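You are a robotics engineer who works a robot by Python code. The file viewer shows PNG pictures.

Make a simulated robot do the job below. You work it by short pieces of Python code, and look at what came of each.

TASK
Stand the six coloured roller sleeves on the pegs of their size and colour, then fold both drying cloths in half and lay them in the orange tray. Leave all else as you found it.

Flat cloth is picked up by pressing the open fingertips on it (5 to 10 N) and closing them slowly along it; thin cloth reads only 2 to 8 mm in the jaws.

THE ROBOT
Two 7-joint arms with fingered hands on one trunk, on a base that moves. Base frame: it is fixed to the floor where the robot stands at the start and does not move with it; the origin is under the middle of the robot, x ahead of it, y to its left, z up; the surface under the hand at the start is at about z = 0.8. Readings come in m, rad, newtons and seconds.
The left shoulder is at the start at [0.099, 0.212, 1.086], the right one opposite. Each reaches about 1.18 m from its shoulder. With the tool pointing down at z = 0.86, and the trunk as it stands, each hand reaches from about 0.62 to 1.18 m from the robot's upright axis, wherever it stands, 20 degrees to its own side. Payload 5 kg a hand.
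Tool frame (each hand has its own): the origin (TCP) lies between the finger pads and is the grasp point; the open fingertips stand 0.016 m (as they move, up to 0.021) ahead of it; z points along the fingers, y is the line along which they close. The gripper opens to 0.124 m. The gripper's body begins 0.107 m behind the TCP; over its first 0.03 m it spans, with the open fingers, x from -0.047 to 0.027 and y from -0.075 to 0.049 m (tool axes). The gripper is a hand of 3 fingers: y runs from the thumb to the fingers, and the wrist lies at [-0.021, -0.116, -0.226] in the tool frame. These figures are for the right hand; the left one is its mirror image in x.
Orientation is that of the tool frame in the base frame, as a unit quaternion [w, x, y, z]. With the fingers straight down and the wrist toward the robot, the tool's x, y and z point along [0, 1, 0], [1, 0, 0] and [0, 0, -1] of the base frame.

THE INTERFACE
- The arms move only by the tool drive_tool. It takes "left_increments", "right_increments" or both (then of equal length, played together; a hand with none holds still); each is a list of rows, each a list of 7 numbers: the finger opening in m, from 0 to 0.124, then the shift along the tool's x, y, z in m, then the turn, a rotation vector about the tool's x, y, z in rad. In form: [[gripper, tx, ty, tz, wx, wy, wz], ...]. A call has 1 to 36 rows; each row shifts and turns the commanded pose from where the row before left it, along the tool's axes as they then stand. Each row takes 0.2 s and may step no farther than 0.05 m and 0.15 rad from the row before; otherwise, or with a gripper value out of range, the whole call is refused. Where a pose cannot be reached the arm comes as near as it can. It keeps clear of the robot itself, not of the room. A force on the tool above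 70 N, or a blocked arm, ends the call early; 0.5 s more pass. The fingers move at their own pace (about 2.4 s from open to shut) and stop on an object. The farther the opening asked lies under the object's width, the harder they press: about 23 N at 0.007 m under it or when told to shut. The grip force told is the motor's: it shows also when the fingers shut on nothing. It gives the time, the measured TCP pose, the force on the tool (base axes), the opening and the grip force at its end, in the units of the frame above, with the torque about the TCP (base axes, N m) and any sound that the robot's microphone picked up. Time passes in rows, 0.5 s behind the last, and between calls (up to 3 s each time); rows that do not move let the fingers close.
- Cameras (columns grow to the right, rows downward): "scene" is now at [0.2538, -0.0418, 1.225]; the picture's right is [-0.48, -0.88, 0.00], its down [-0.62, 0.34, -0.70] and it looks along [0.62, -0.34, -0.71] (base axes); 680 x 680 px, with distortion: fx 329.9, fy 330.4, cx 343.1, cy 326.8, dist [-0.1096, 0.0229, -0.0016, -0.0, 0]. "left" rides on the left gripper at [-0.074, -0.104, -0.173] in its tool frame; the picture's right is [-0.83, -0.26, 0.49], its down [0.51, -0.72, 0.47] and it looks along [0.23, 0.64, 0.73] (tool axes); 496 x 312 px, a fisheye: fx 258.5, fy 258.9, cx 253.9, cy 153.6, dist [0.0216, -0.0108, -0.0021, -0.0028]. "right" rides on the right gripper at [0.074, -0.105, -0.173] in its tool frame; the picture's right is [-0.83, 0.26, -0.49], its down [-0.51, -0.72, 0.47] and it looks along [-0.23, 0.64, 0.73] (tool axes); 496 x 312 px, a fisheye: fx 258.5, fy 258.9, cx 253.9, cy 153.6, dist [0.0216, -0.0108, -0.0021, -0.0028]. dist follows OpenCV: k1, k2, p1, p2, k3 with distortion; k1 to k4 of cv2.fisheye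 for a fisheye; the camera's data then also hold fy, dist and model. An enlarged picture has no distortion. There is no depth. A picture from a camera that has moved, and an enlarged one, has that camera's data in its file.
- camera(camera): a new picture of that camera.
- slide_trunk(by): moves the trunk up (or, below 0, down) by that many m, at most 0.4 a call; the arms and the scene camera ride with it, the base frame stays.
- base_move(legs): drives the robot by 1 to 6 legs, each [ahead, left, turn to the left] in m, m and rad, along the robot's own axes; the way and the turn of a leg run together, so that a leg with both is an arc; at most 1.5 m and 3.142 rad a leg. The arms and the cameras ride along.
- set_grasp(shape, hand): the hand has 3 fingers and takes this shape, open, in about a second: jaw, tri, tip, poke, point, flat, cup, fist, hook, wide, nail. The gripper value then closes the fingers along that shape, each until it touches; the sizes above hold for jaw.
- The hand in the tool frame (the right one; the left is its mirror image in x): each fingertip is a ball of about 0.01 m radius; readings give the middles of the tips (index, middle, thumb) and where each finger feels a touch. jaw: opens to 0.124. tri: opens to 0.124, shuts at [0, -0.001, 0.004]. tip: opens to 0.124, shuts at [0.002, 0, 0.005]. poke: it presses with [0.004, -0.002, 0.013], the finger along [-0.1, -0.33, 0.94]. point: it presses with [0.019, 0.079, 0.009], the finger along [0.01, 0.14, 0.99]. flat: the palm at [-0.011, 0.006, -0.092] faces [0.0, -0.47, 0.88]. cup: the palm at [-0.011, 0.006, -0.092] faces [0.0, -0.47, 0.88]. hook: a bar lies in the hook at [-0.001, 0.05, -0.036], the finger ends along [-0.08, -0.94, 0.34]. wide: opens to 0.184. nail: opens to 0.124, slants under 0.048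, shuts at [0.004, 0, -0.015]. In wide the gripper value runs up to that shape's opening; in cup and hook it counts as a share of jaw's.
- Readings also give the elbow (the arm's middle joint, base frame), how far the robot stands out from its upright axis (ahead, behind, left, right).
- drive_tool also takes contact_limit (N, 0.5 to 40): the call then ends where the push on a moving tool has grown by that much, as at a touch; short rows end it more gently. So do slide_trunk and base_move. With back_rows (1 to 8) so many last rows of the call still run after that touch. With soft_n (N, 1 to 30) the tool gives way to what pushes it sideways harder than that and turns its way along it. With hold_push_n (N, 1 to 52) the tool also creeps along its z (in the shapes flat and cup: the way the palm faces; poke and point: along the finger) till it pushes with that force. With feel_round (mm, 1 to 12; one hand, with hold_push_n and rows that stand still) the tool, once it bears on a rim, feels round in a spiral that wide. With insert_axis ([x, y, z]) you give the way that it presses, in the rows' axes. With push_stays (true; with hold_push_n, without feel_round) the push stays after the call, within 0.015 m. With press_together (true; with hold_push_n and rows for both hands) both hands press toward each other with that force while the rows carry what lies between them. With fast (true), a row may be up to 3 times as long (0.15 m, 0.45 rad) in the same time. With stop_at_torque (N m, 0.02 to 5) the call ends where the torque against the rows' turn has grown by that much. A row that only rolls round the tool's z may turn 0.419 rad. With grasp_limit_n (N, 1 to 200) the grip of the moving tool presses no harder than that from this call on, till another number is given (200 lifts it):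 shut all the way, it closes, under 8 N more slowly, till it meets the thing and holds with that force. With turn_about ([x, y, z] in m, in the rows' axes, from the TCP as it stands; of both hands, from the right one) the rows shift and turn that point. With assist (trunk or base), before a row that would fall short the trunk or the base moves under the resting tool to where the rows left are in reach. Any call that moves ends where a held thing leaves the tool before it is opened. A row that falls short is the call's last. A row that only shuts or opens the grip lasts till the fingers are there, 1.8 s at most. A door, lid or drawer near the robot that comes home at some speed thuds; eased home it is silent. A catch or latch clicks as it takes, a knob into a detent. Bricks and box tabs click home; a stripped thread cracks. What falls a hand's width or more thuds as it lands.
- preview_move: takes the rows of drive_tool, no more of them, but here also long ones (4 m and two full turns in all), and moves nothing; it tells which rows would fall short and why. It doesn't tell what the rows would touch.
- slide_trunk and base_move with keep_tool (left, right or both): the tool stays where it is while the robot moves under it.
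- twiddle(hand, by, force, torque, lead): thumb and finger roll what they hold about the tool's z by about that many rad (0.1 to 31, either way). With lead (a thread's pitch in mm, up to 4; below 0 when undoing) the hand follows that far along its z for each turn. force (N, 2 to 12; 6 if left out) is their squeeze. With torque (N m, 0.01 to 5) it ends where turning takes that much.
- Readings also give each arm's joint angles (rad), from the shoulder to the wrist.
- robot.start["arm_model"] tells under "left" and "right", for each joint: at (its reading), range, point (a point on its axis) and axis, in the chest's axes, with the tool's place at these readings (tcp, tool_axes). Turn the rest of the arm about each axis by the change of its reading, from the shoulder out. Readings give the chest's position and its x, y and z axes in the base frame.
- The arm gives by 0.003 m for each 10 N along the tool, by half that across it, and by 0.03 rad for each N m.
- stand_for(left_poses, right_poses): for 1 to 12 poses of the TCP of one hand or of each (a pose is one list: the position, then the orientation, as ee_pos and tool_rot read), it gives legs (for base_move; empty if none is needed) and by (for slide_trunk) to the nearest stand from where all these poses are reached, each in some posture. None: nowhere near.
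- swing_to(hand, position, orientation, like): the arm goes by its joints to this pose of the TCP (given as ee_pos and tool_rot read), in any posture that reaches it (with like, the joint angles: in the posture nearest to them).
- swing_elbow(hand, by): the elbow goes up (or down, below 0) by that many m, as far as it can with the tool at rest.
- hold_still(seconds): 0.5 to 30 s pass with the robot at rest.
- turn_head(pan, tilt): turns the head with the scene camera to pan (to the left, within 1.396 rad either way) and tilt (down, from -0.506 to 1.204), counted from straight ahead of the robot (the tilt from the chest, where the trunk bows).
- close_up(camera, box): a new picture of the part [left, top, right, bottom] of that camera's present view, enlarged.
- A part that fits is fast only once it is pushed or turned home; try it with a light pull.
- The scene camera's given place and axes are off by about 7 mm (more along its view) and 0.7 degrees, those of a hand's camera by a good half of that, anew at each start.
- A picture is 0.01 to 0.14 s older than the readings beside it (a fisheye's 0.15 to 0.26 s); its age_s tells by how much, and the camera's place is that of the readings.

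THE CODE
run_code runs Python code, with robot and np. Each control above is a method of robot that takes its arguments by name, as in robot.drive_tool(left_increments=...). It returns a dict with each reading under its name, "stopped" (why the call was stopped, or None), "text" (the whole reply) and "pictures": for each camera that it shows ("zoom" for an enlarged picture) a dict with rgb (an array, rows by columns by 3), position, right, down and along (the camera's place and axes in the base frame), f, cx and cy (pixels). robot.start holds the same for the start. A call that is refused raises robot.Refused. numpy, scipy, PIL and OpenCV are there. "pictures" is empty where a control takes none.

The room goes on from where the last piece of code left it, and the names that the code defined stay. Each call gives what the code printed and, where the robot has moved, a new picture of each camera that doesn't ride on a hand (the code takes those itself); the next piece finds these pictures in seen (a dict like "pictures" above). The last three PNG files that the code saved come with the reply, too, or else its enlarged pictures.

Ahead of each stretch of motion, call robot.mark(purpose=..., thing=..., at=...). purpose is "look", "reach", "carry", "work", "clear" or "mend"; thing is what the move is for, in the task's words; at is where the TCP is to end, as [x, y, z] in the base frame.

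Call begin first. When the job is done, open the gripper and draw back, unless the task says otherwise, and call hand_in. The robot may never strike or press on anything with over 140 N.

Request:
begin()

```text
The code runs in /workdir/runs/start0.
clock: 0.0
left_ee_pos: [0.6919, 0.0503, 1.077]
left_tool_rot: [-0.001, 0.707, 0.707, -0.001]
left_wrist_force: [0.7, 0.1, 0.6]
left_ft_torque: [-0.02, 0.0, -0.01]
left_finger_gap: 0.1234
left_finger_force: 0.1
left_shape: jaw
left_fingertips: [[-0.0093, 0.0709, 0.0048], [0.0159, 0.0718, 0.0058], [0.0002, -0.0718, 0.002]]
left_joint angles: [2.061, 0.534, -0.888, 2.044, 1.028, -2.011, 1.152]
left_elbow: [0.5248, 0.4294, 1.0456]
right_ee_pos: [0.5586, -0.4746, 1.0323]
right_tool_rot: [0.001, 0.707, 0.707, 0.0]
right_wrist_force: [-0.3, 0.4, 0.4]
right_ft_torque: [0.02, 0.0, 0.0]
right_finger_gap: 0.1234
right_finger_force: 0.0
right_shape: jaw
right_fingertips: [[0.0093, 0.0711, 0.004], [-0.0162, 0.0725, 0.0047], [-0.0003, -0.0717, 0.0015]]
right_joint angles: [0.482, 1.403, 0.702, 2.211, 1.417, -1.56, 0.527]
right_elbow: [0.1161, -0.6871, 1.0252]
trunk travel left (down, up): [-0.275, 0.288]
robot x, y, heading: [0.0, -0.0007, 0.001]
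stands out: [0.787, 0.297, 0.523, 0.772]
chest position: [0.0827, 0.0006, 1.097]
chest axes: [[0.8074, 0.0, -0.59], [0.0, 1.0, 0.0], [0.59, 0.0, 0.8074]]
head pan, tilt: [-0.504, 0.791]
at 0 s; pictures: scene
```

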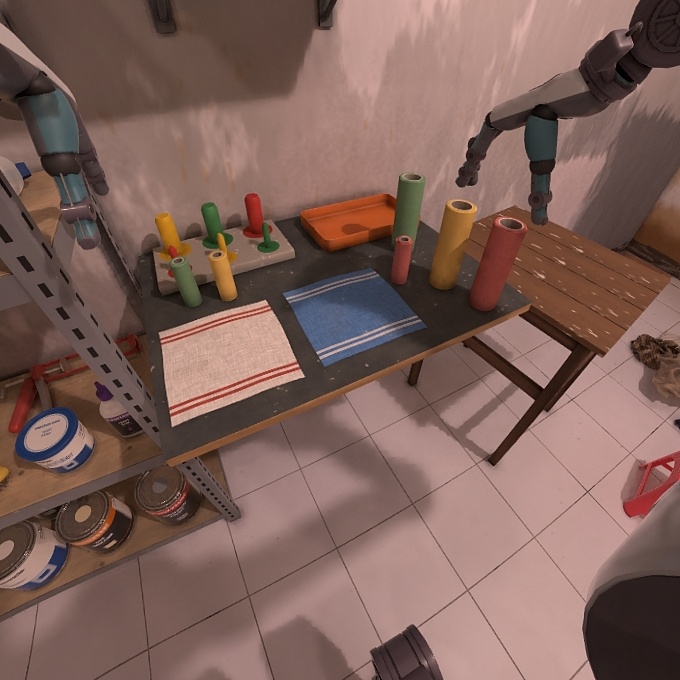

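```python
import numpy as np, cv2, json
from PIL import Image
s=robot.start
print(s.keys())
p=s['pictures']['scene']
print({k:v for k,v in p.items() if k!='rgb'})
print(json.dumps(s['arm_model'],default=lambda o:o.tolist() if hasattr(o,'tolist') else str(o)))
z1=robot.close_up(camera='scene',box=[140,170,310,340])
z2=robot.close_up(camera='scene',box=[370,155,545,330])
z3=robot.close_up(camera='scene',box=[140,160,550,480])
for z in (z1,z2,z3):
    q=z['pictures']['zoom']; print({k:(v if k!='rgb' else v.shape) for k,v in q.items()})
```

```text
dict_keys(['stopped', 'text', 'clock', 'left_ee_pos', 'left_tool_rot', 'left_wrist_force', 'left_ft_torque', 'left_finger_gap', 'left_finger_force', 'left_shape', 'left_fingertips', 'left_joint angles', 'left_elbow', 'right_ee_pos', 'right_tool_rot', 'right_wrist_force', 'right_ft_torque', 'right_finger_gap', 'right_finger_force', 'right_shape', 'right_fingertips', 'right_joint angles', 'right_elbow', 'trunk travel left (down, up)', 'robot x, y, heading', 'stands out', 'chest position', 'chest axes', 'head pan, tilt', 'pictures', 'arm_model'])
{'position': array([ 0.2538, -0.0418,  1.225 ]), 'right': array([-0.4825, -0.8759,  0.    ]), 'down': array([-0.6231,  0.3433, -0.7028]), 'along': array([ 0.6155, -0.3391, -0.7114]), 'f': 329.9, 'cx': 343.1, 'cy': 326.8, 'fy': 330.4, 'dist': array([-0.1096,  0.0229, -0.0016, -0.    ,  0.    ]), 'model': 'radial', 'age_s': 0.108}
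{"left": {"at": [2.06088, 0.5339, -0.88925, 2.04396, 1.0287, -2.0101, 1.15244], "range": [[-1.15192, 2.96706], [-0.40143, 2.56563], [-2.56563, 2.56563], [0.03491, 2.51327], [-2.86234, 2.86234], [-2.00713, 2.00713], [-3.00197, 3.00197]], "point": [[0.02, 0.1279, 0.0], [0.02, 0.2117, 0.0], [0.129, 0.2848, 0.0582], [0.3852, 0.4312, 0.2205], [0.368, 0.3196, 0.3128], [0.278, 0.0713, 0.4557], [0.3306, 0.0713, 0.4397]], "axis": [[0.0, -1.0, 0.0], [-0.4707, 0.0, 0.8823], [-0.7595, -0.5089, -0.4052], [0.6484, -0.5424, -0.5342], [0.2997, 0.8269, -0.4757], [-0.265, -0.4069, -0.8742], [-0.9569, -0.0004, 0.2903]], "slides": [false, false, false, false, false, false, false], "tcp": [0.5045, 0.05, 0.3418], "tool_axes": [[-0.0006, 1.0, -0.0005], [0.8077, 0.0008, 0.5895], [0.5895, -0.0001, -0.8077]]}, "right": {"at": [0.48206, 1.40412, 0.70215, 2.21168, 1.41721, -1.56032, 0.52744], "range": [[-1.15192, 2.96706], [-0.40143, 2.56563], [-2.56563, 2.56563], [0.03491, 2.51327], [-2.86234, 2.86234], [-2.00713, 2.00713], [-3.00197, 3.00197]], "point": [[0.02, -0.128, 0.0], [0.02, -0.2117, 0.0], [0.031, -0.3533, -0.0211], [0.0705, -0.6874, -0.0374], [0.1176, -0.6469, 0.0945], [0.1955, -0.4956, 0.342], [0.2482, -0.4956, 0.3261]], "axis": [[0.0, -1.0, 0.0], [-0.8861, 0.0, -0.4635], [0.0769, -0.9861, -0.147], [-0.9213, -0.1267, 0.3678], [0.2596, 0.5038, 0.8239], [0.1453, -0.8638, 0.4824], [0.9574, -0.0002, -0.2888]], "slides": [false, false, false, false, false, false, false], "tcp": [0.4222, -0.4743, 0.2284], "tool_axes": [[0.0, 1.0, -0.0007], [0.8068, 0.0004, 0.5908], [0.5908, -0.0006, -0.8068]]}}
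{'position': array([ 0.2538, -0.0418,  1.225 ]), 'right': array([-0.4825, -0.8759,  0.    ]), 'down': array([-0.6231,  0.3433, -0.7028]), 'along': array([ 0.6155, -0.3391, -0.7114]), 'f': 1221.8, 'cx': 802.8, 'cy': 622.7, 'age_s': 0.108, 'rgb': (680, 680, 3)}
{'position': array([ 0.2538, -0.0418,  1.225 ]), 'right': array([-0.4825, -0.8759,  0.    ]), 'down': array([-0.6231,  0.3433, -0.7028]), 'along': array([ 0.6155, -0.3391, -0.7114]), 'f': 1183.7, 'cx': -96.6, 'cy': 662.5, 'age_s': 0.108, 'rgb': (680, 680, 3)}
{'position': array([ 0.2538, -0.0418,  1.225 ]), 'right': array([-0.4825, -0.8759,  0.    ]), 'down': array([-0.6231,  0.3433, -0.7028]), 'along': array([ 0.6155, -0.3391, -0.7114]), 'f': 510.8, 'cx': 336.5, 'cy': 350.6, 'age_s': 0.108, 'rgb': (680, 680, 3)}
at 0 s; pictures: 002_zoom.png, 003_zoom.png, 004_zoom.png
```

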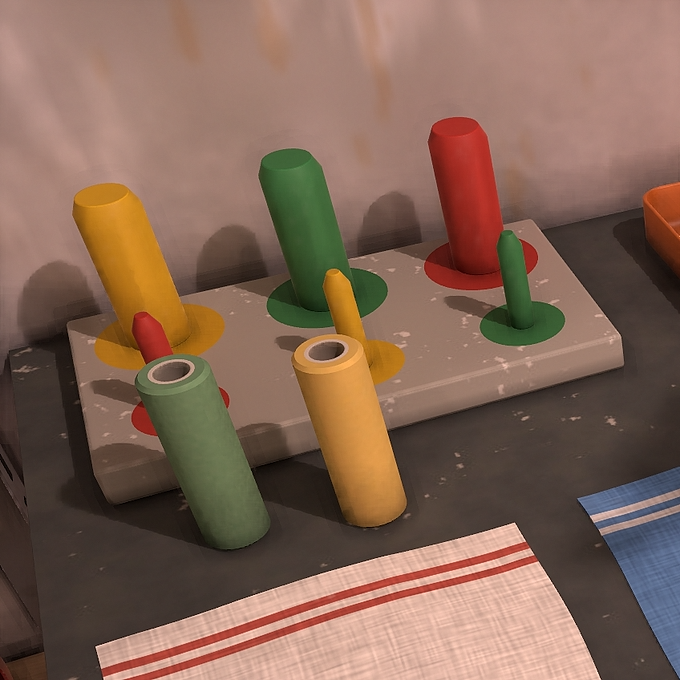

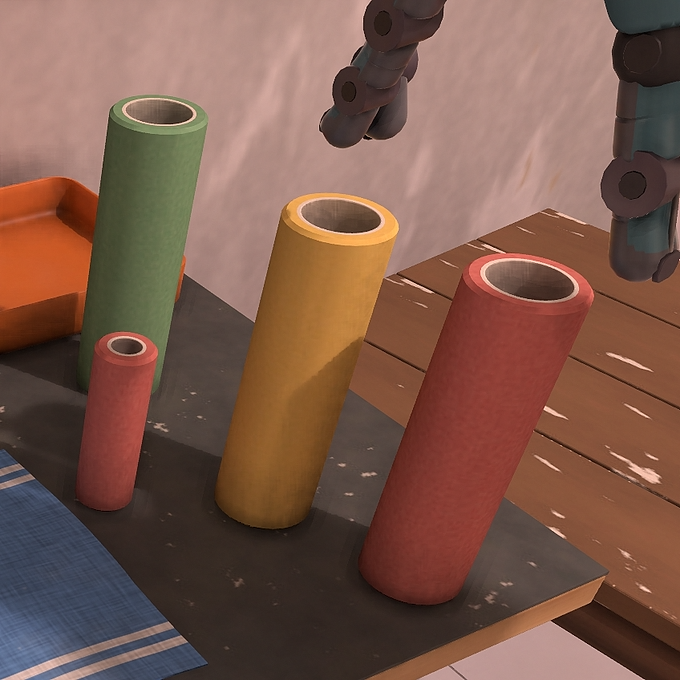

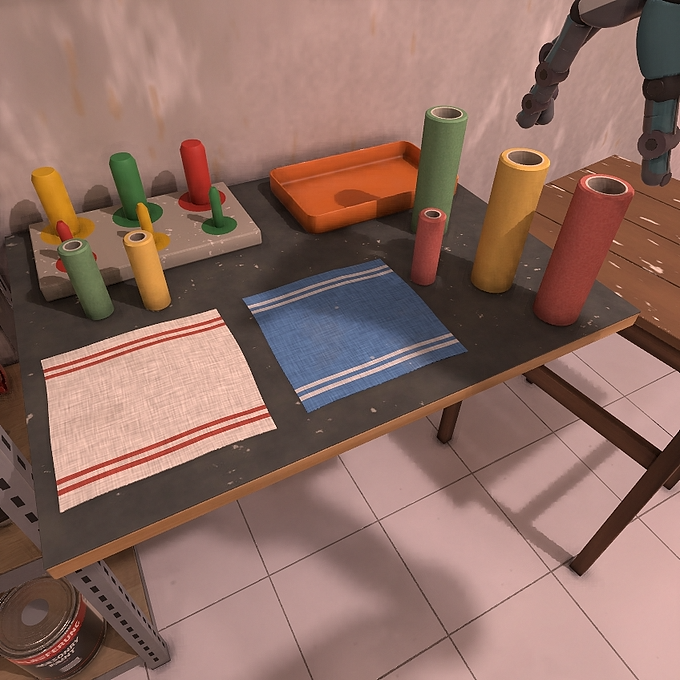

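```python
def ray(p,u,v):
    x=(u-p['cx'])/p['f']; y=(v-p['cy'])/p.get('fy',p['f'])
    m=p.get('model')
    if m is None or p.get('dist') is None:
        d=np.array([x,y,1.])
    else:
        K=np.array([[p['f'],0,p['cx']],[0,p['fy'],p['cy']],[0,0,1.]])
        pt=np.array([[[u,v]]],float)
        if m=='radial':
            q=cv2.undistortPointsIter(pt,K,np.array(p['dist']),None,None,(3,100,1e-10))[0,0]
        else:
            q=cv2.fisheye.undistortPoints(pt,K,np.array(p['dist'])[:4].reshape(4,1))[0,0]
        d=np.array([q[0],q[1],1.])
    w=d[0]*np.array(p['right'])+d[1]*np.array(p['down'])+d[2]*np.array(p['along'])
    return np.array(p['position']),w/np.linalg.norm(w)
def onz(p,u,v,z):
    o,d=ray(p,u,v); return o+d*(z-o[2])/d[2]
def proj(p,X):
    X=np.atleast_2d(np.array(X,float))-np.array(p['position'])
    c=np.stack([X@p['right'],X@p['down'],X@p['along']],1)
    m=p.get('model')
    K=np.array([[p['f'],0,p['cx']],[0,p.get('fy',p['f']),p['cy']],[0,0,1.]])
    if m is None or p.get('dist') is None:
        return np.stack([c[:,0]/c[:,2]*p['f']+p['cx'],c[:,1]/c[:,2]*p.get('fy',p['f'])+p['cy']],1)
    if m=='radial':
        return cv2.projectPoints(c.reshape(-1,1,3),np.zeros(3),np.zeros(3),K,np.array(p['dist']))[0].reshape(-1,2)
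    return cv2.fisheye.projectPoints(c.reshape(-1,1,3),np.zeros(3),np.zeros(3),K,np.array(p['dist'])[:4].reshape(4,1))[0].reshape(-1,2)
def tri(rays):
    A=np.zeros((3,3));b=np.zeros(3)
    for o,d in rays:
        M=np.eye(3)-np.outer(d,d);A+=M;b+=M@o
    X=np.linalg.solve(A,b)
    return X,[float(np.linalg.norm((np.eye(3)-np.outer(d,d))@(X-o))) for o,d in rays]
def save(p,name,scale=1):
    im=Image.fromarray(p['rgb'] if isinstance(p,dict) else p)
    if scale!=1: im=im.resize((int(im.width*scale),int(im.height*scale)),Image.LANCZOS)
    im.save(name)
np.set_printoptions(precision=4,suppress=True,linewidth=150)
L0=robot.camera(camera='left')['pictures']['left']
R0=robot.camera(camera='right')['pictures']['right']
save(L0,'L0.png',2);save(R0,'R0.png',2)
for q in (L0,R0): print({k:(v if k!='rgb' else v.shape) for k,v in q.items()})
Z1=z1['pictures']['zoom'];Z2=z2['pictures']['zoom'];Z3=z3['pictures']['zoom']
for n,(u,v) in dict(tabFL=(53,566),tabFR=(638,313),tabBL=(4,237),w1=(41,360),w2=(217,309),w3=(276,429),w4=(60,511),b1=(243,298),b2=(381,259),b3=(466,350),b4=(307,412),bd1=(45,299),bd2=(261,241)).items():
    print(n,onz(Z3,u,v,0.8))
```

```text
{'position': array([ 0.5886, -0.0233,  1.2489]), 'right': array([-0.2606, -0.8301, -0.4931]), 'down': array([-0.7223,  0.5065, -0.471 ]), 'along': array([ 0.6406,  0.2334, -0.7315]), 'f': 258.5, 'cx': 253.9, 'cy': 153.6, 'fy': 258.9, 'dist': array([ 0.0216, -0.0108, -0.0021, -0.0028]), 'model': 'fisheye', 'age_s': 0.228, 'rgb': (312, 496, 3)}
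{'position': array([ 0.4533, -0.4004,  1.2081]), 'right': array([ 0.2618, -0.8301,  0.4923]), 'down': array([-0.7212, -0.5072, -0.4718]), 'along': array([ 0.6414, -0.2315, -0.7315]), 'f': 258.5, 'cx': 253.9, 'cy': 153.6, 'fy': 258.9, 'dist': array([ 0.0216, -0.0108, -0.0021, -0.0028]), 'model': 'fisheye', 'age_s': 0.179, 'rgb': (312, 496, 3)}
tabFL [0.5155 0.0813 0.8   ]
tabFR [ 0.4964 -0.6096  0.8   ]
tabBL [1.0716 0.0766 0.8   ]
w1 [0.772  0.0603 0.8   ]
w2 [ 0.76   -0.1471  0.8   ]
w3 [ 0.5531 -0.1366  0.8   ]
w4 [0.5643 0.0689 0.8   ]
b1 [ 0.7646 -0.1842  0.8   ]
b2 [ 0.7513 -0.3881  0.8   ]
b3 [ 0.5492 -0.3777  0.8   ]
b4 [ 0.5574 -0.1738  0.8   ]
bd1 [0.8868 0.0419 0.8   ]
bd2 [ 0.8758 -0.2566  0.8   ]
at 0 s; pictures: L0.png, R0.png
```

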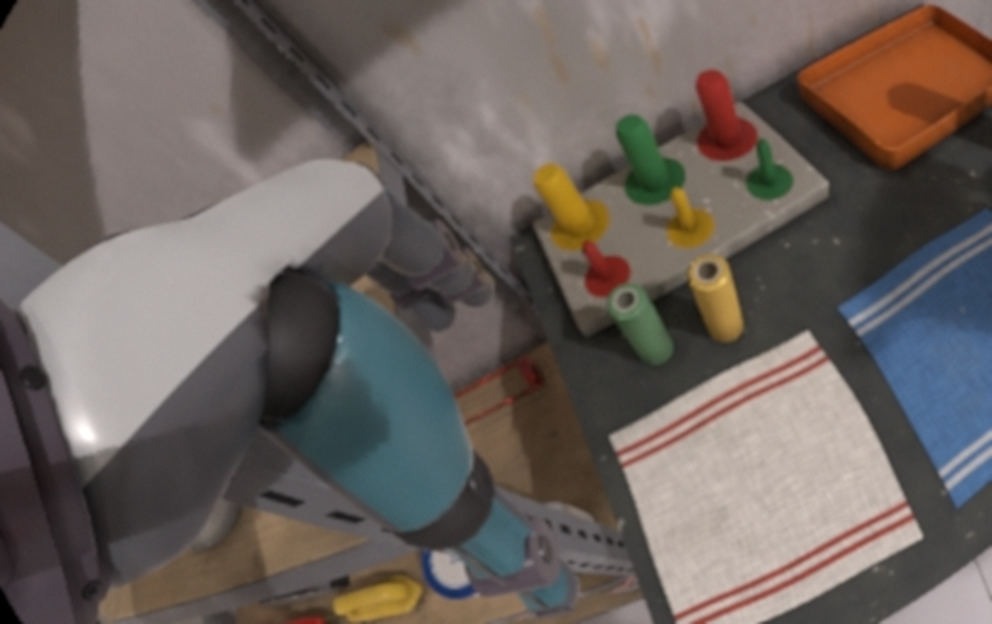

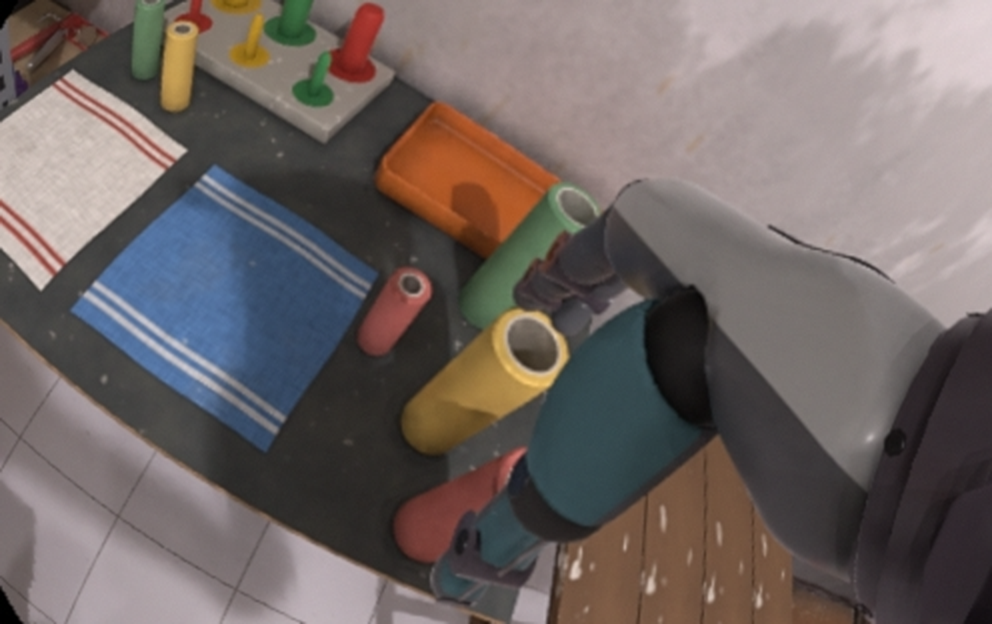

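```python
def cu(cam,box):
    return robot.close_up(camera=cam,box=box)['pictures']['zoom']
LZ1=cu('left',[260,25,420,185])
RZ1=cu('right',[55,0,205,90])
RZ2=cu('right',[170,80,330,290])
for q in (LZ1,RZ1,RZ2): print({k:(v if k!='rgb' else v.shape) for k,v in q.items()})
```

```text
{'position': array([ 0.5886, -0.0233,  1.2489]), 'right': array([-0.2606, -0.8301, -0.4931]), 'down': array([-0.7223,  0.5065, -0.471 ]), 'along': array([ 0.6406,  0.2334, -0.7315]), 'f': 619.9, 'cx': -14.8, 'cy': 401.5, 'age_s': 0.228, 'rgb': (496, 496, 3)}
{'position': array([ 0.4533, -0.4004,  1.2081]), 'right': array([ 0.2618, -0.8301,  0.4923]), 'down': array([-0.7212, -0.5072, -0.4718]), 'along': array([ 0.6414, -0.2315, -0.7315]), 'f': 523.2, 'cx': 597.8, 'cy': 544.7, 'age_s': 0.179, 'rgb': (496, 496, 3)}
{'position': array([ 0.4533, -0.4004,  1.2081]), 'right': array([ 0.2618, -0.8301,  0.4923]), 'down': array([-0.7212, -0.5072, -0.4718]), 'along': array([ 0.6414, -0.2315, -0.7315]), 'f': 549.0, 'cx': 257.8, 'cy': 165.7, 'age_s': 0.179, 'rgb': (496, 496, 3)}
at 0 s; pictures: 007_zoom.png, 008_zoom.png, 009_zoom.png
```

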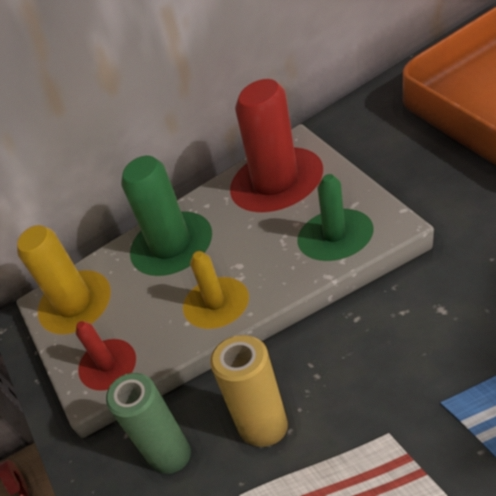

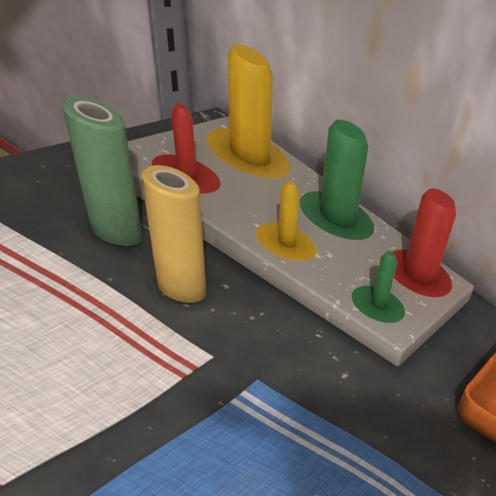

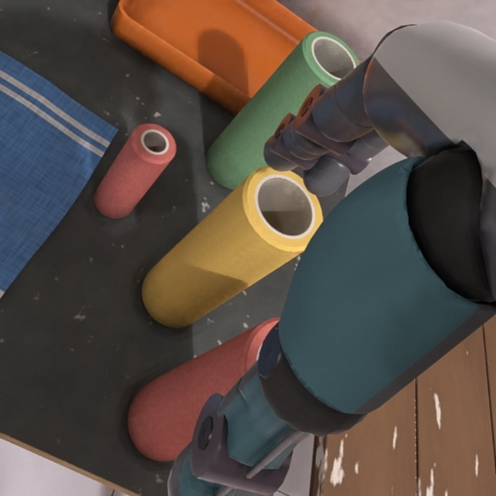

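```python
obs=dict(
PY=[(Z1,103,195),(LZ1,35,237),(RZ1,248,53)],
PG=[(Z1,287,158),(LZ1,143,168),(RZ1,346,128)],
PR=[(Z1,455,126),(LZ1,260,92),(RZ1,438,197)],
pr=[(Z1,143,315),(LZ1,84,325),(RZ1,180,105)],
py=[(Z1,333,271),(LZ1,200,254),(RZ1,291,181)],
pg=[(Z1,507,232),(LZ1,330,178),(RZ1,390,253)],
sg=[(Z1,172,372),(LZ1,128,393),(RZ1,93,111)],
sy=[(Z1,326,351),(LZ1,238,356),(RZ1,171,179)],
w2=[(Z1,516,522),(LZ1,390,434),(RZ1,213,357)],
b1=[(Z1,578,497),(LZ1,442,403),(RZ1,258,380)],
sr=[(Z2,127,346),(RZ2,154,141)],
SG=[(Z2,160,111),(RZ2,333,56)],
SY=[(Z2,341,215),(RZ2,285,206)],
b2=[(Z3,381,259),(RZ2,117,130)],
)
for k,o in obs.items():
    X,r=tri([ray(*a) for a in o]); print(k,X,np.round(np.array(r)*1000,1))
```

```text
PY [ 1.015  -0.0091  0.9066] [3.7 3.5 1.7]
PG [ 1.0102 -0.1099  0.9074] [3.4 3.3 2.2]
PR [ 1.0095 -0.2103  0.906 ] [3.6 3.2 2.1]
pr [ 0.9301 -0.0073  0.8749] [3.4 3.3 0.9]
py [ 0.9297 -0.1084  0.8746] [3.1 2.5 0.7]
pg [ 0.9265 -0.2096  0.874 ] [3.1 2.4 1. ]
sg [ 0.8412 -0.0123  0.8889] [4.3 4.1 1.1]
sy [ 0.8235 -0.0831  0.8893] [3.2 2.9 0.4]
w2 [ 0.7733 -0.1466  0.7894] [3.  3.  0.4]
b1 [ 0.7763 -0.1841  0.7899] [2.7 2.8 0.4]
sr [ 0.6963 -0.4215  0.8922] [2.2 2.2]
SG [ 0.7918 -0.5022  0.97  ] [2.8 2.8]
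SY [ 0.6463 -0.5016  0.967 ] [2.1 2.1]
b2 [ 0.7626 -0.394   0.793 ] [2.2 2.2]
at 0 s; pictures: none, as the robot has not moved
```

```python
S0=robot.start['pictures']['scene']
print('foot',onz(S0,235,519,0))
for uv in [(100,340),(50,260),(10,205),(150,420)]:
    o,d=ray(S0,*uv); print(uv,d, 'at y=.15',o+d*(0.15-o[1])/d[1])
Z4=cu('scene',[0,100,260,360])
Z5=cu('scene',[290,170,420,300])
LZ2=cu('left',[380,0,496,116])
```

```text
foot [0.6823 0.1446 0.    ]
(100, 340) [ 0.7603  0.2846 -0.5839] at y=.15 [0.7662 0.15   0.8315]
(50, 260) [ 0.8651  0.3093 -0.3949] at y=.15 [0.7902 0.15   0.9802]
(10, 205) [ 0.9056  0.3274 -0.2695] at y=.15 [0.7844 0.15   1.0671]
(150, 420) [ 0.6005  0.2485 -0.76  ] at y=.15 [0.7174 0.15   0.6383]
at 0 s; pictures: 010_zoom.png, 011_zoom.png, 012_zoom.png
```

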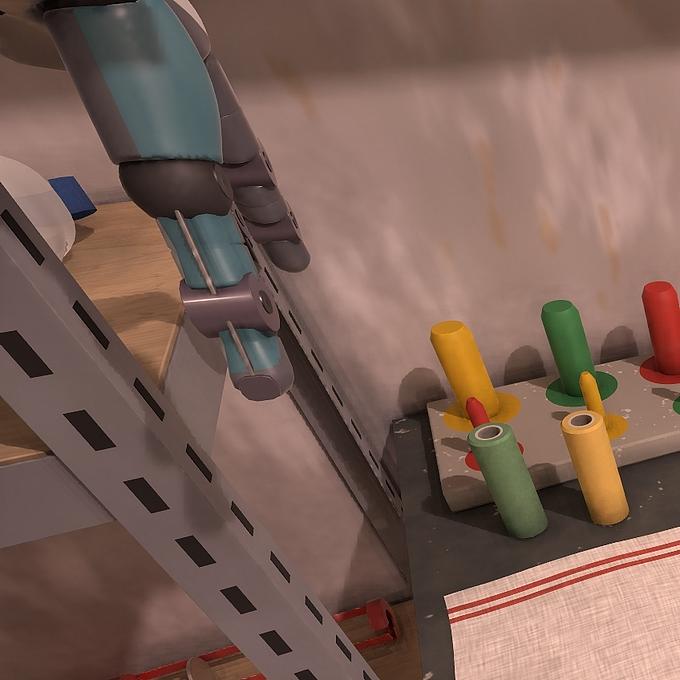

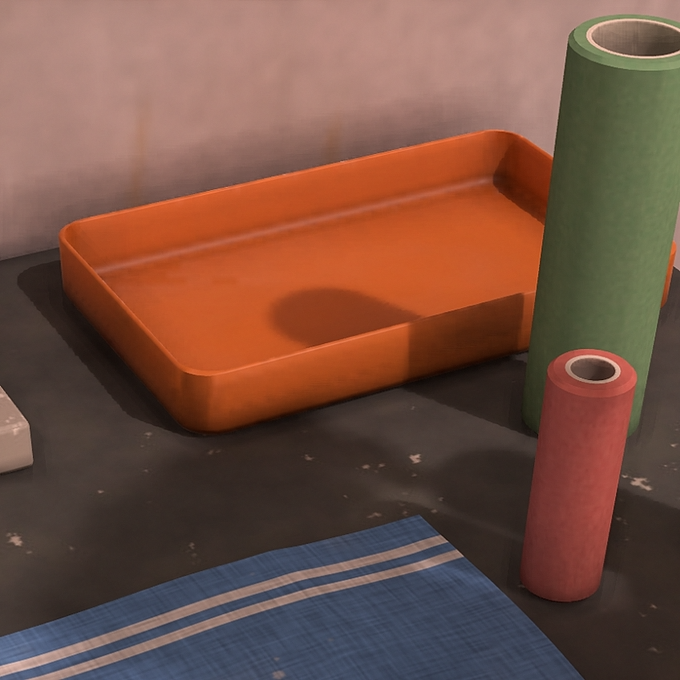

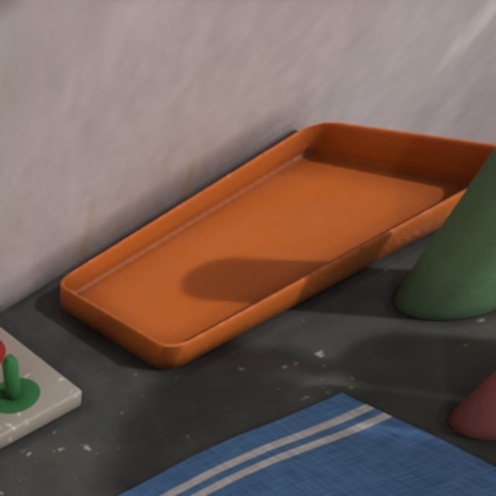

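```python
def onx(p,u,v,x):
    o,d=ray(p,u,v); return o+d*(x-o[0])/d[0]
for uv in [(165,32),(326,27),(160,0),(325,0)]:
    print(uv,onx(S0,*uv,1.09))
zt=0.79
for n,(u,v) in dict(tabFL=(53,566),tabFR=(638,313),tabBL=(4,237),w1=(41,360),w2=(217,309),w3=(276,429),w4=(60,511),b1=(243,298),b2=(381,259),b3=(466,350),b4=(307,412),bd1=(45,299),bd2=(261,241)).items():
    print(n,onz(Z3,u,v,zt))
print('back edge',onz(Z1,8,348,zt),onz(Z1,545,227,zt),onz(Z1,640,209,zt))
for n,a,b in [('BL',(63,232),(62,282)),('FL',(200,374),(165,347)),('BR',(505,131),(322,124))]:
    print(n,tri([ray(Z5,*a),ray(LZ2,*b)]))
Z6=cu('scene',[130,0,350,120])
```

```text
(165, 32) [ 1.09   -0.1255  1.2173]
(326, 27) [ 1.09   -0.4596  1.2131]
(160, 0) [ 1.09   -0.1313  1.2621]
(325, 0) [ 1.09   -0.4588  1.2597]
tabFL [0.5217 0.0842 0.79  ]
tabFR [ 0.5021 -0.623   0.79  ]
tabBL [1.0909 0.0794 0.79  ]
w1 [0.7842 0.0627 0.79  ]
w2 [ 0.7719 -0.1496  0.79  ]
w3 [ 0.5602 -0.1388  0.79  ]
w4 [0.5716 0.0715 0.79  ]
b1 [ 0.7766 -0.1876  0.79  ]
b2 [ 0.763  -0.3962  0.79  ]
b3 [ 0.5562 -0.3856  0.79  ]
b4 [ 0.5645 -0.1769  0.79  ]
bd1 [0.9017 0.0438 0.79  ]
bd2 [ 0.8905 -0.2616  0.79  ]
back edge [1.0945 0.0789 0.79  ] [ 1.0802 -0.2805  0.79  ] [ 1.0723 -0.3529  0.79  ]
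BL (array([ 1.0478, -0.3482,  0.8111]), [0.001196387677704784, 0.001196387677704657])
FL (array([ 0.888 , -0.3462,  0.8075]), [0.0037862870594252765, 0.0037862870594252596])
BR (array([ 1.0308, -0.6199,  0.8164]), [7.109420448492832e-05, 7.109420448481314e-05])
at 0 s; pictures: 013_zoom.png
```

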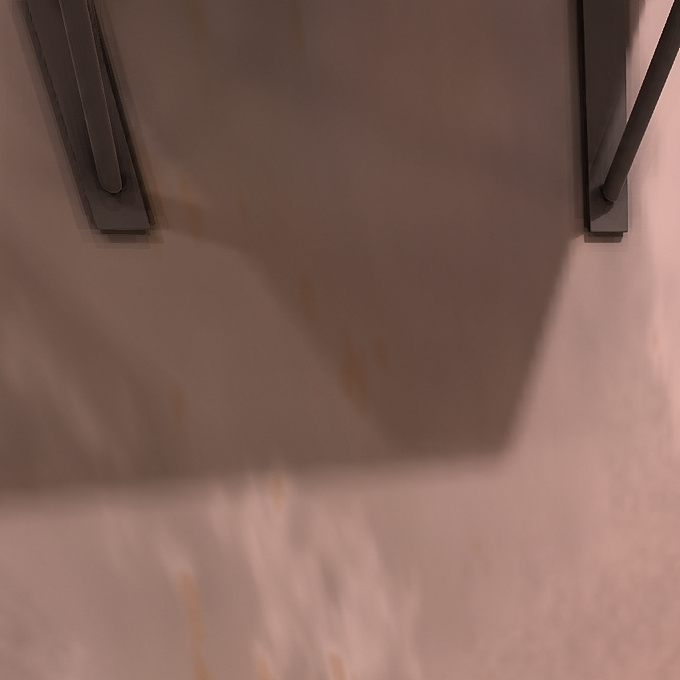

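```python
robot.mark(purpose='look',thing='wall shelf above the pegs',at=[0.5586,-0.4746,1.0323])
r=robot.turn_head(pan=-0.28,tilt=0.42)
print(r['text'])
```

```text
clock: 1.2
left_ee_pos: [0.6919, 0.0503, 1.077]
left_tool_rot: [-0.001, 0.707, 0.707, -0.001]
left_wrist_force: [0.1, -0.1, 0.4]
left_ft_torque: [-0.02, 0.0, 0.02]
left_finger_gap: 0.1234
left_finger_force: 0.0
left_shape: jaw
left_fingertips: [[-0.0093, 0.0709, 0.0048], [0.0159, 0.0718, 0.0058], [0.0002, -0.0718, 0.002]]
left_joint angles: [2.061, 0.534, -0.888, 2.044, 1.028, -2.011, 1.152]
left_elbow: [0.5248, 0.4294, 1.0456]
right_ee_pos: [0.5586, -0.4746, 1.0323]
right_tool_rot: [0.001, 0.707, 0.707, 0.0]
right_wrist_force: [0.1, -0.5, 1.6]
right_ft_torque: [0.01, 0.0, 0.01]
right_finger_gap: 0.1236
right_finger_force: 0.0
right_shape: jaw
right_fingertips: [[0.0093, 0.0711, 0.004], [-0.0162, 0.0725, 0.0047], [-0.0003, -0.0717, 0.0015]]
right_joint angles: [0.482, 1.403, 0.702, 2.211, 1.417, -1.56, 0.527]
right_elbow: [0.1161, -0.6871, 1.0252]
trunk travel left (down, up): [-0.275, 0.288]
robot x, y, heading: [0.0, -0.0007, 0.001]
stands out: [0.787, 0.297, 0.523, 0.772]
chest position: [0.0827, 0.0006, 1.097]
chest axes: [[0.8074, 0.0, -0.59], [0.0, 1.0, 0.0], [0.59, 0.0, 0.8074]]
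head pan, tilt: [-0.279, 0.421]
at 1 s; pictures: scene
```

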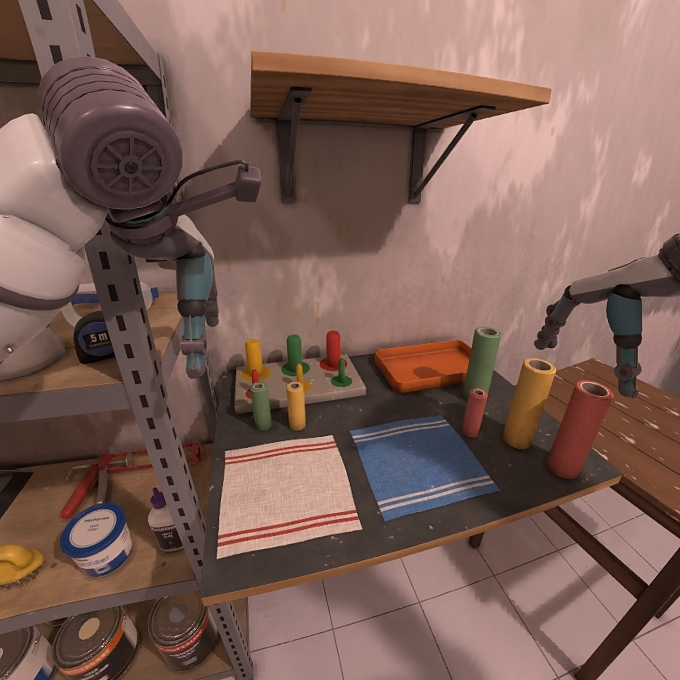

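```python
S1=seen['scene']
print({k:v for k,v in S1.items() if k!='rgb'})
a=onx(S1,252,118,1.09);print('rear left',a)
b=onx(S1,412,127,1.08);print('rear mid',b)
for uv in [(252,68),(550,101),(303,93),(478,112)]:
    print(uv,onz(S1,*uv,a[2]))
print(onx(S1,288,203,1.09),onx(S1,414,204,1.08))
Z7=cu('scene',[225,310,375,460])
Z8=cu('scene',[445,315,625,495])
Z9=cu('scene',[200,320,520,640])
```

```text
{'position': array([ 0.2738, -0.0275,  1.26  ]), 'right': array([-0.2755, -0.9613,  0.    ]), 'down': array([-0.3923,  0.1124, -0.913 ]), 'along': array([ 0.8776, -0.2515, -0.4081]), 'f': 329.9, 'cx': 343.1, 'cy': 326.8, 'fy': 330.4, 'dist': array([-0.1096,  0.0229, -0.0016, -0.    ,  0.    ]), 'model': 'radial', 'age_s': 0.087}
rear left [ 1.09   -0.059   1.3926]
rear mid [ 1.08   -0.4303  1.3869]
(252, 68) [ 0.7492 -0.0498  1.3926]
(550, 101) [ 0.7504 -0.5108  1.3926]
(303, 93) [ 0.859  -0.1304  1.3926]
(478, 112) [ 0.8861 -0.4725  1.3926]
[ 1.09   -0.127   1.2142] [ 1.08   -0.4488  1.2078]
at 1 s; pictures: 016_zoom.png, 017_zoom.png, 018_zoom.png
```

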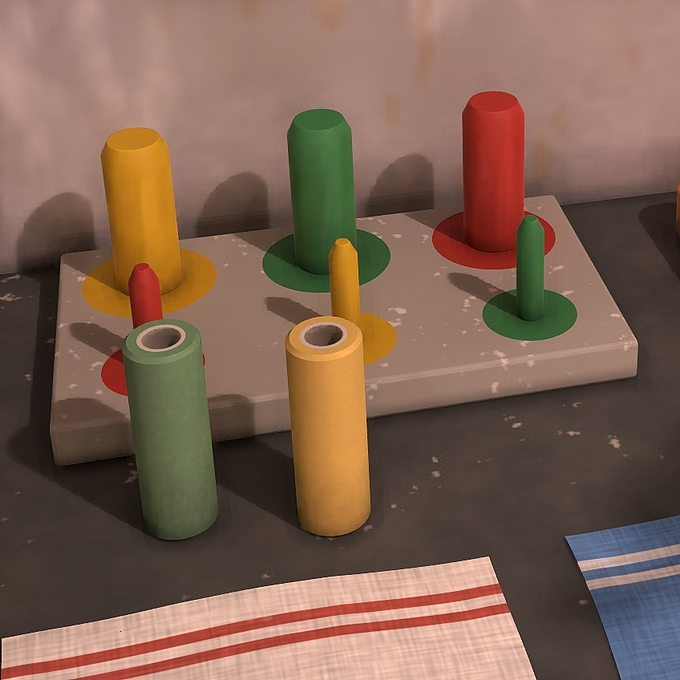

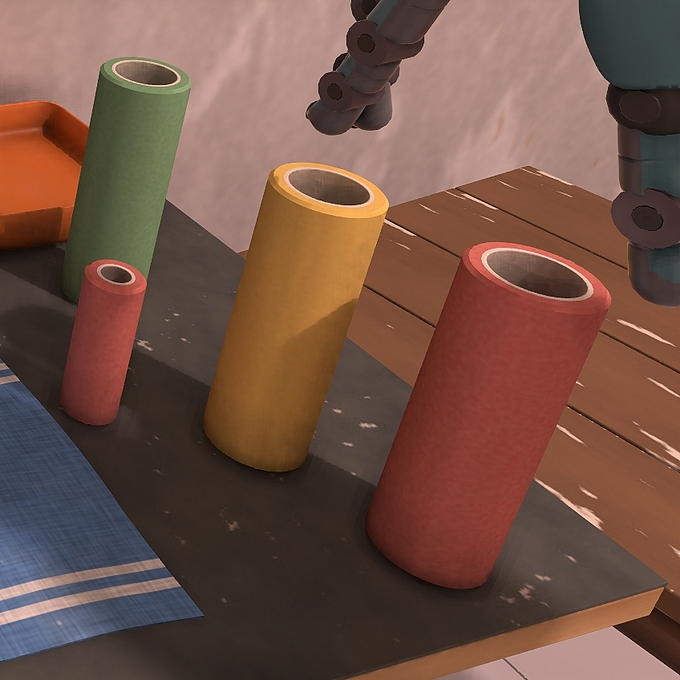

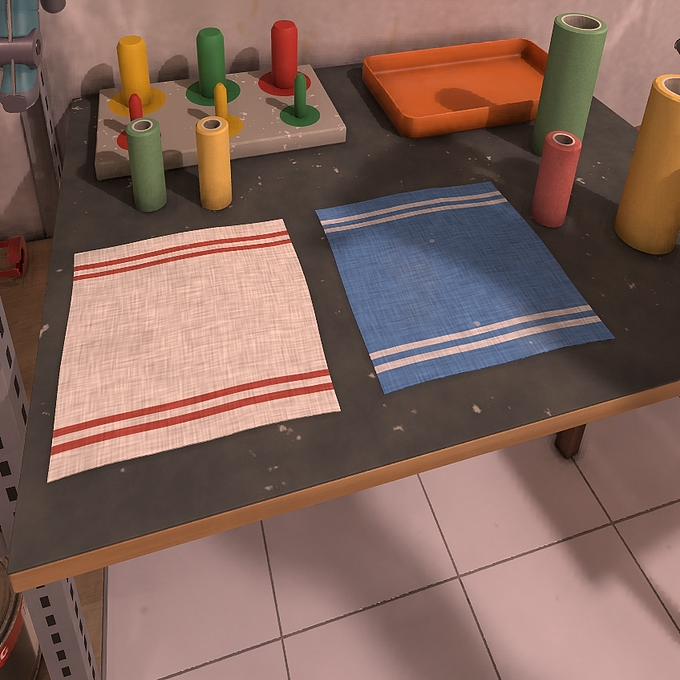

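```python
from scipy.spatial.transform import Rotation as Rot
from scipy.optimize import least_squares
for q in (S0,S1,Z1,Z2,Z3,Z4,Z5,Z6,Z7,Z8,Z9): q['cam']='scene'
for q in (L0,LZ1,LZ2): q['cam']='left'
for q in (R0,RZ1,RZ2): q['cam']='right'
def cu(cam,box):
    q=robot.close_up(camera=cam,box=box)['pictures']['zoom']; q['cam']=cam; return q
def pic(cam):
    q=robot.camera(camera=cam)['pictures'][cam]; q['cam']=cam; return q
CAL={c:np.zeros(6) for c in ('scene','left','right')}
def corr(p,cal=None):
    e=(cal or CAL)[p['cam']]
    A=np.stack([p['right'],p['down'],p['along']],1)
    U,_,Vt=np.linalg.svd(A);A=U@Vt
    B=A@Rot.from_rotvec(e[3:]).as_matrix()
    q=dict(p);q['position']=np.array(p['position'])+A@e[:3];q['right'],q['down'],q['along']=B[:,0],B[:,1],B[:,2]
    return q
for k,uv in dict(PY=(135,139),PG=(319,120),PR=(493,101),pr=(141,266),py=(343,241),pg=(531,218),sg=(161,338),sy=(323,335),w2=(488,557),b1=(565,536)).items(): obs[k].append((Z7,*uv))
for k,uv in dict(SG=(146,73),SY=(329,187),sr=(116,274)).items(): obs[k].append((Z8,*uv))
obs['SR']=[(Z2,529,280),(Z8,537,274)]
obs['b2']+= [(Z5,421,516),(LZ2,344,393),(Z9,493,181)]
obs['b1']+= [(R0,108,83)]
obs['b3']=[(Z2,208,663),(Z8,204,616),(R0,133.5,225)]
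obs['b4']=[(Z3,307,412),(Z9,385,393),(R0,36,155),(L0,479,253)]
obs['w3']=[(Z3,276,429),(Z9,341,410),(R0,21,144.5),(L0,461.5,268.5)]
obs['w1']=[(Z1,96,646),(Z9,75,253),(R0,36,35),(L0,305,218.5)]
obs['w4']=[(Z3,60,511),(Z9,47,482)]
obs['bdFR']=[(Z1,622,335),(Z7,637,341),(LZ1,433,230),(RZ1,400,352)]
groups=[['PY','PG','PR'],['pr','py','pg'],['sg','sy','sr'],['SG','SY','SR'],['w1','w2','w3','w4','b1','b2','b3','b4']]
P={k:tri([ray(*a) for a in o])[0] for k,o in obs.items()}
P['SR']=onz(Z2,529,280,0.968);P['w4']=onz(Z3,60,511,0.79)
def BA(obs,P,groups,extra=None,verbose=True):
    keys=list(obs);cams=['scene','left','right']
    sig={'scene':np.array([.0035,.0035,.006,.007,.007,.007]),'left':np.array([.002,.002,.0033,.004,.004,.004]),'right':np.array([.002,.002,.0033,.004,.004,.004])}
    x0=np.concatenate([CAL[c] for c in cams]+[P[k] for k in keys])
    def un(x): return {c:x[6*i:6*i+6] for i,c in enumerate(cams)},{k:x[18+3*i:21+3*i] for i,k in enumerate(keys)}
    def f(x,rep=False):
        cal,X=un(x);r=[];cache={}
        for k in keys:
            rr=[]
            for p,u,v in obs[k]:
                if id(p) not in cache: cache[id(p)]=corr(p,cal)
                e=proj(cache[id(p)],X[k])[0]-[u,v]
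                s=0.7 if p.get('model') else 1.3
                r+=list(e/s);rr.append(np.round(e,1).tolist())
            if rep: print(k,X[k],rr)
        for c in cams: r+=list(cal[c]/sig[c])
        for g in groups:
            z=np.array([X[k][2] for k in g if k in X]);r+=list((z-z.mean())/0.0005)
        if extra: r+=list(extra(X))
        return np.array(r)
    s=least_squares(f,x0,loss='soft_l1',f_scale=2.0,x_scale=0.003)
    if verbose: f(s.x,True)
    cal,X=un(s.x)
    return cal,X
cal,X=BA(obs,P,groups)
print(cal)
CAL.update(cal);P.update(X)
```

```text
PY [ 1.0084 -0.0099  0.9107] [[0.4, -0.8], [-0.2, 1.4], [-0.3, 0.9], [-0.2, -0.7]]
PG [ 1.0057 -0.1093  0.9109] [[0.3, 0.7], [-0.7, 1.4], [0.7, 0.1], [0.2, -0.9]]
PR [ 1.0044 -0.2089  0.9106] [[-0.1, -0.1], [0.4, 0.8], [0.4, -0.6], [0.1, -0.5]]
pr [ 0.9257 -0.0077  0.8794] [[-0.4, 0.1], [-1.5, -0.2], [-0.2, 0.2], [1.3, 0.5]]
py [ 0.9247 -0.108   0.8793] [[0.6, -0.1], [-0.6, 0.3], [-0.7, 1.2], [-0.3, -0.8]]
pg [ 0.9219 -0.2081  0.8792] [[0.3, 0.3], [0.1, -0.3], [-0.5, -0.2], [-0.2, -0.5]]
sg [ 0.8362 -0.0137  0.8946] [[-0.4, -0.2], [1.9, -0.2], [0.3, -0.1], [-0.8, 0.0]]
sy [ 0.8196 -0.083   0.8946] [[0.4, -0.1], [0.1, -0.1], [-0.3, 0.2], [-0.4, -0.2]]
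w2 [ 0.7707 -0.1459  0.7954] [[-0.6, 0.7], [0.0, -0.4], [-0.0, -0.5], [0.7, -0.1]]
b1 [ 0.7741 -0.1833  0.7955] [[0.1, 1.2], [-0.2, -1.1], [0.2, -0.4], [0.5, 0.3], [-0.4, -0.6]]
sr [ 0.698  -0.4199  0.8947] [[-0.4, -0.1], [0.4, -0.1], [0.2, 0.7]]
SG [ 0.7979 -0.503   0.9703] [[-1.0, -0.1], [-0.1, 1.3], [0.4, -0.4]]
SY [ 0.648  -0.5     0.9701] [[0.1, 0.4], [0.0, -1.3], [0.7, 0.1]]
b2 [ 0.7643 -0.3923  0.7954] [[-0.5, -0.2], [0.5, -0.1], [0.3, -0.6], [0.5, 0.8], [-1.9, 1.0]]
SR [ 0.5584 -0.5289  0.9702] [[-0.1, -0.4], [0.1, 0.4]]
b3 [ 0.5557 -0.384   0.7953] [[-0.2, -0.5], [-0.1, -0.3], [-0.3, 0.8]]
b4 [ 0.5642 -0.1758  0.7954] [[1.5, -0.4], [-0.0, -0.0], [-0.1, -0.1], [-0.5, 0.1]]
w3 [ 0.5609 -0.1377  0.7954] [[1.0, -1.2], [-0.7, 0.2], [-0.5, 0.3], [-0.2, -0.3]]
w1 [0.7792 0.0637 0.7955] [[0.4, 0.2], [-1.0, 0.8], [0.1, -0.3], [0.0, -0.4]]
w4 [0.569  0.072  0.7954] [[0.6, 0.7], [-0.4, -0.5]]
bdFR [ 0.8824 -0.2562  0.8174] [[-1.7, 0.6], [0.0, 1.2], [1.4, -1.4], [0.9, -1.5]]
{'scene': array([-0.0048, -0.0016, -0.0016,  0.0019,  0.0034, -0.0058]), 'left': array([ 0.0023, -0.0006,  0.0031,  0.0009,  0.0058, -0.0027]), 'right': array([ 0.0004, -0.0014, -0.0047, -0.0015, -0.0003,  0.0011])}
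at 1 s; pictures: none, as the robot has not moved
```

```python
def W(p,a,b,z): 
    p=corr(p);A=onz(p,*a,z);B=onz(p,*b,z);return np.linalg.norm(A-B),(A+B)/2
print('SY outer',W(Z2,(280,214),(399,226),0.967),'inner',W(Z2,(299,211),(383,219),0.970))
print('sy outer',W(Z7,(286,343),(363,339),0.892),'inner',W(Z7,(303,337),(343,334),0.8946))
print('PG',W(Z7,(288,135),(352,130),0.904),'top',W(Z7,(294,122),(344,118),0.911))
print('pg',W(Z7,(517,234),(544,232),0.87),'tip',W(Z7,(524,218),(538,217),0.879))
for n,a,b in [('dY',(82,288),(217,273)),('dG',(262,264),(391,256)),('dR',(432,243),(556,233)),('dg',(483,316),(577,312))]:
    print(n,W(Z7,a,b,0.820))
print('tray',[onz(corr(Z5),*uv,0.825) for uv in [(60,232),(195,377),(505,129),(678,245)]])
print('tray base',onz(corr(Z5),205,433,0.795),onz(corr(Z5),528,352,0.795))
print('wall/table back',onz(corr(Z1),8,348,.795),onz(corr(Z1),640,209,.795))
# upright
for uv in [(47,0),(95,220),(150,400),(190,520)]: pass
AM=robot.start['arm_model']
def Rq(q): return Rot.from_quat([q[1],q[2],q[3],q[0]]).as_matrix()
def qR(R):
    q=Rot.from_matrix(R).as_quat(); return [q[3],q[0],q[1],q[2]]
def chestT(r):
    return np.array(r['chest position']),np.array(r['chest axes']).T
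def fk(hand,q,ch):
    m=AM[hand];R=np.eye(3);t=np.zeros(3);pts=[];axs=[]
    for i in range(7):
        a=np.array(m['axis'][i]);a=a/np.linalg.norm(a);p=np.array(m['point'][i])
        pts.append(R@p+t);axs.append(R@a)
        Ri=Rot.from_rotvec(a*(q[i]-m['at'][i])).as_matrix()
        t=R@(p-Ri@p)+t;R=R@Ri
    tcp=R@np.array(m['tcp'])+t;Rt=R@np.array(m['tool_axes']).T
    cp,cR=ch
    return cR@tcp+cp,cR@Rt,[cR@p+cp for p in pts],[cR@a for a in axs]
last=r
for h in ('left','right'):
    t,Rt,pts,axs=fk(h,r[h+'_joint angles'],chestT(r));print(t,np.array(pts))
def toolR(head,pitch,roll=0):
    # right hand: heading of z (deg, left +), pitch down (deg); roll 0: y horizontal, x up
    h,p=np.radians(head),np.radians(pitch)
    z=np.array([np.cos(h)*np.cos(p),np.sin(h)*np.cos(p),-np.sin(p)])
    y=np.array([np.sin(h),-np.cos(h),0]);x=np.cross(y,z)
    return np.stack([x,y,z],1)@Rot.from_rotvec([0,0,np.radians(roll)]).as_matrix()
def rel(p0,R0,p1,R1,g):
    return [g,*(R0.T@(np.array(p1)-p0)),*Rot.from_matrix(R0.T@R1).as_rotvec()]
p0=np.array(r['right_ee_pos']);R0_=Rq(r['right_tool_rot'])
pv=robot.preview_move(right_increments=[rel(p0,R0_,[0.558,-0.529,0.945],toolR(20,35),0.1)])
print(pv)
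```

```text
SY outer (np.float64(0.05711145196591111), array([ 0.6494, -0.5011,  0.967 ])) inner (np.float64(0.0401293711973147), array([ 0.6486, -0.5004,  0.97  ]))
sy outer (np.float64(0.03388007989017208), array([ 0.8184, -0.0836,  0.892 ])) inner (np.float64(0.01757169788209599), array([ 0.8189, -0.0831,  0.8946]))
PG (np.float64(0.03533870934513542), array([ 1.0028, -0.109 ,  0.904 ])) top (np.float64(0.027567234380035013), array([ 1.0043, -0.1091,  0.911 ]))
pg (np.float64(0.01459774958776433), array([ 0.9215, -0.2079,  0.87  ])) tip (np.float64(0.007538969075706917), array([ 0.9223, -0.2084,  0.879 ]))
dY (np.float64(0.07432359762431318), array([ 1.0101, -0.0091,  0.82  ]))
dG (np.float64(0.07438315322842033), array([ 1.0056, -0.1088,  0.82  ]))
dR (np.float64(0.07494883574081948), array([ 1.0041, -0.2091,  0.82  ]))
dg (np.float64(0.051620542807772736), array([ 0.9199, -0.2075,  0.82  ]))
tray [array([ 1.0313, -0.3373,  0.825 ]), array([ 0.8706, -0.3346,  0.825 ]), array([ 1.0288, -0.6133,  0.825 ]), array([ 0.869 , -0.6119,  0.825 ])]
tray base [ 0.8694 -0.3382  0.795 ] [ 0.8588 -0.5154  0.795 ]
wall/table back [1.0868 0.0804 0.795 ] [ 1.0709 -0.3488  0.795 ]
[0.6918 0.051  1.0759] [[0.0988 0.1285 1.0852]
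 [0.0988 0.2123 1.0852]
 [0.2212 0.2854 1.0679]
 [0.5238 0.4319 1.0479]
 [0.5643 0.3204 1.1327]
 [0.5759 0.0722 1.3014]
 [0.6089 0.0723 1.2575]]
[ 0.5585 -0.474   1.032 ] [[ 0.0988 -0.1274  1.0852]
 [ 0.0988 -0.2111  1.0852]
 [ 0.0953 -0.3527  1.0615]
 [ 0.1175 -0.6867  1.0247]
 [ 0.2334 -0.6464  1.1034]
 [ 0.4425 -0.4955  1.2574]
 [ 0.4756 -0.4955  1.2135]]
{'stopped': None, 'text': 'every row is in reach\nright fingertips at the last pose, as now bent (base frame): [[0.59, -0.592, 0.951], [0.578, -0.598, 0.93], [0.535, -0.46, 0.945]]', 'every row is in reach': '', 'right fingertips at the last pose, as now bent (base frame)': [[0.59, -0.592, 0.951], [0.578, -0.598, 0.93], [0.535, -0.46, 0.945]], 'pictures': {}}
at 1 s; pictures: scene
```

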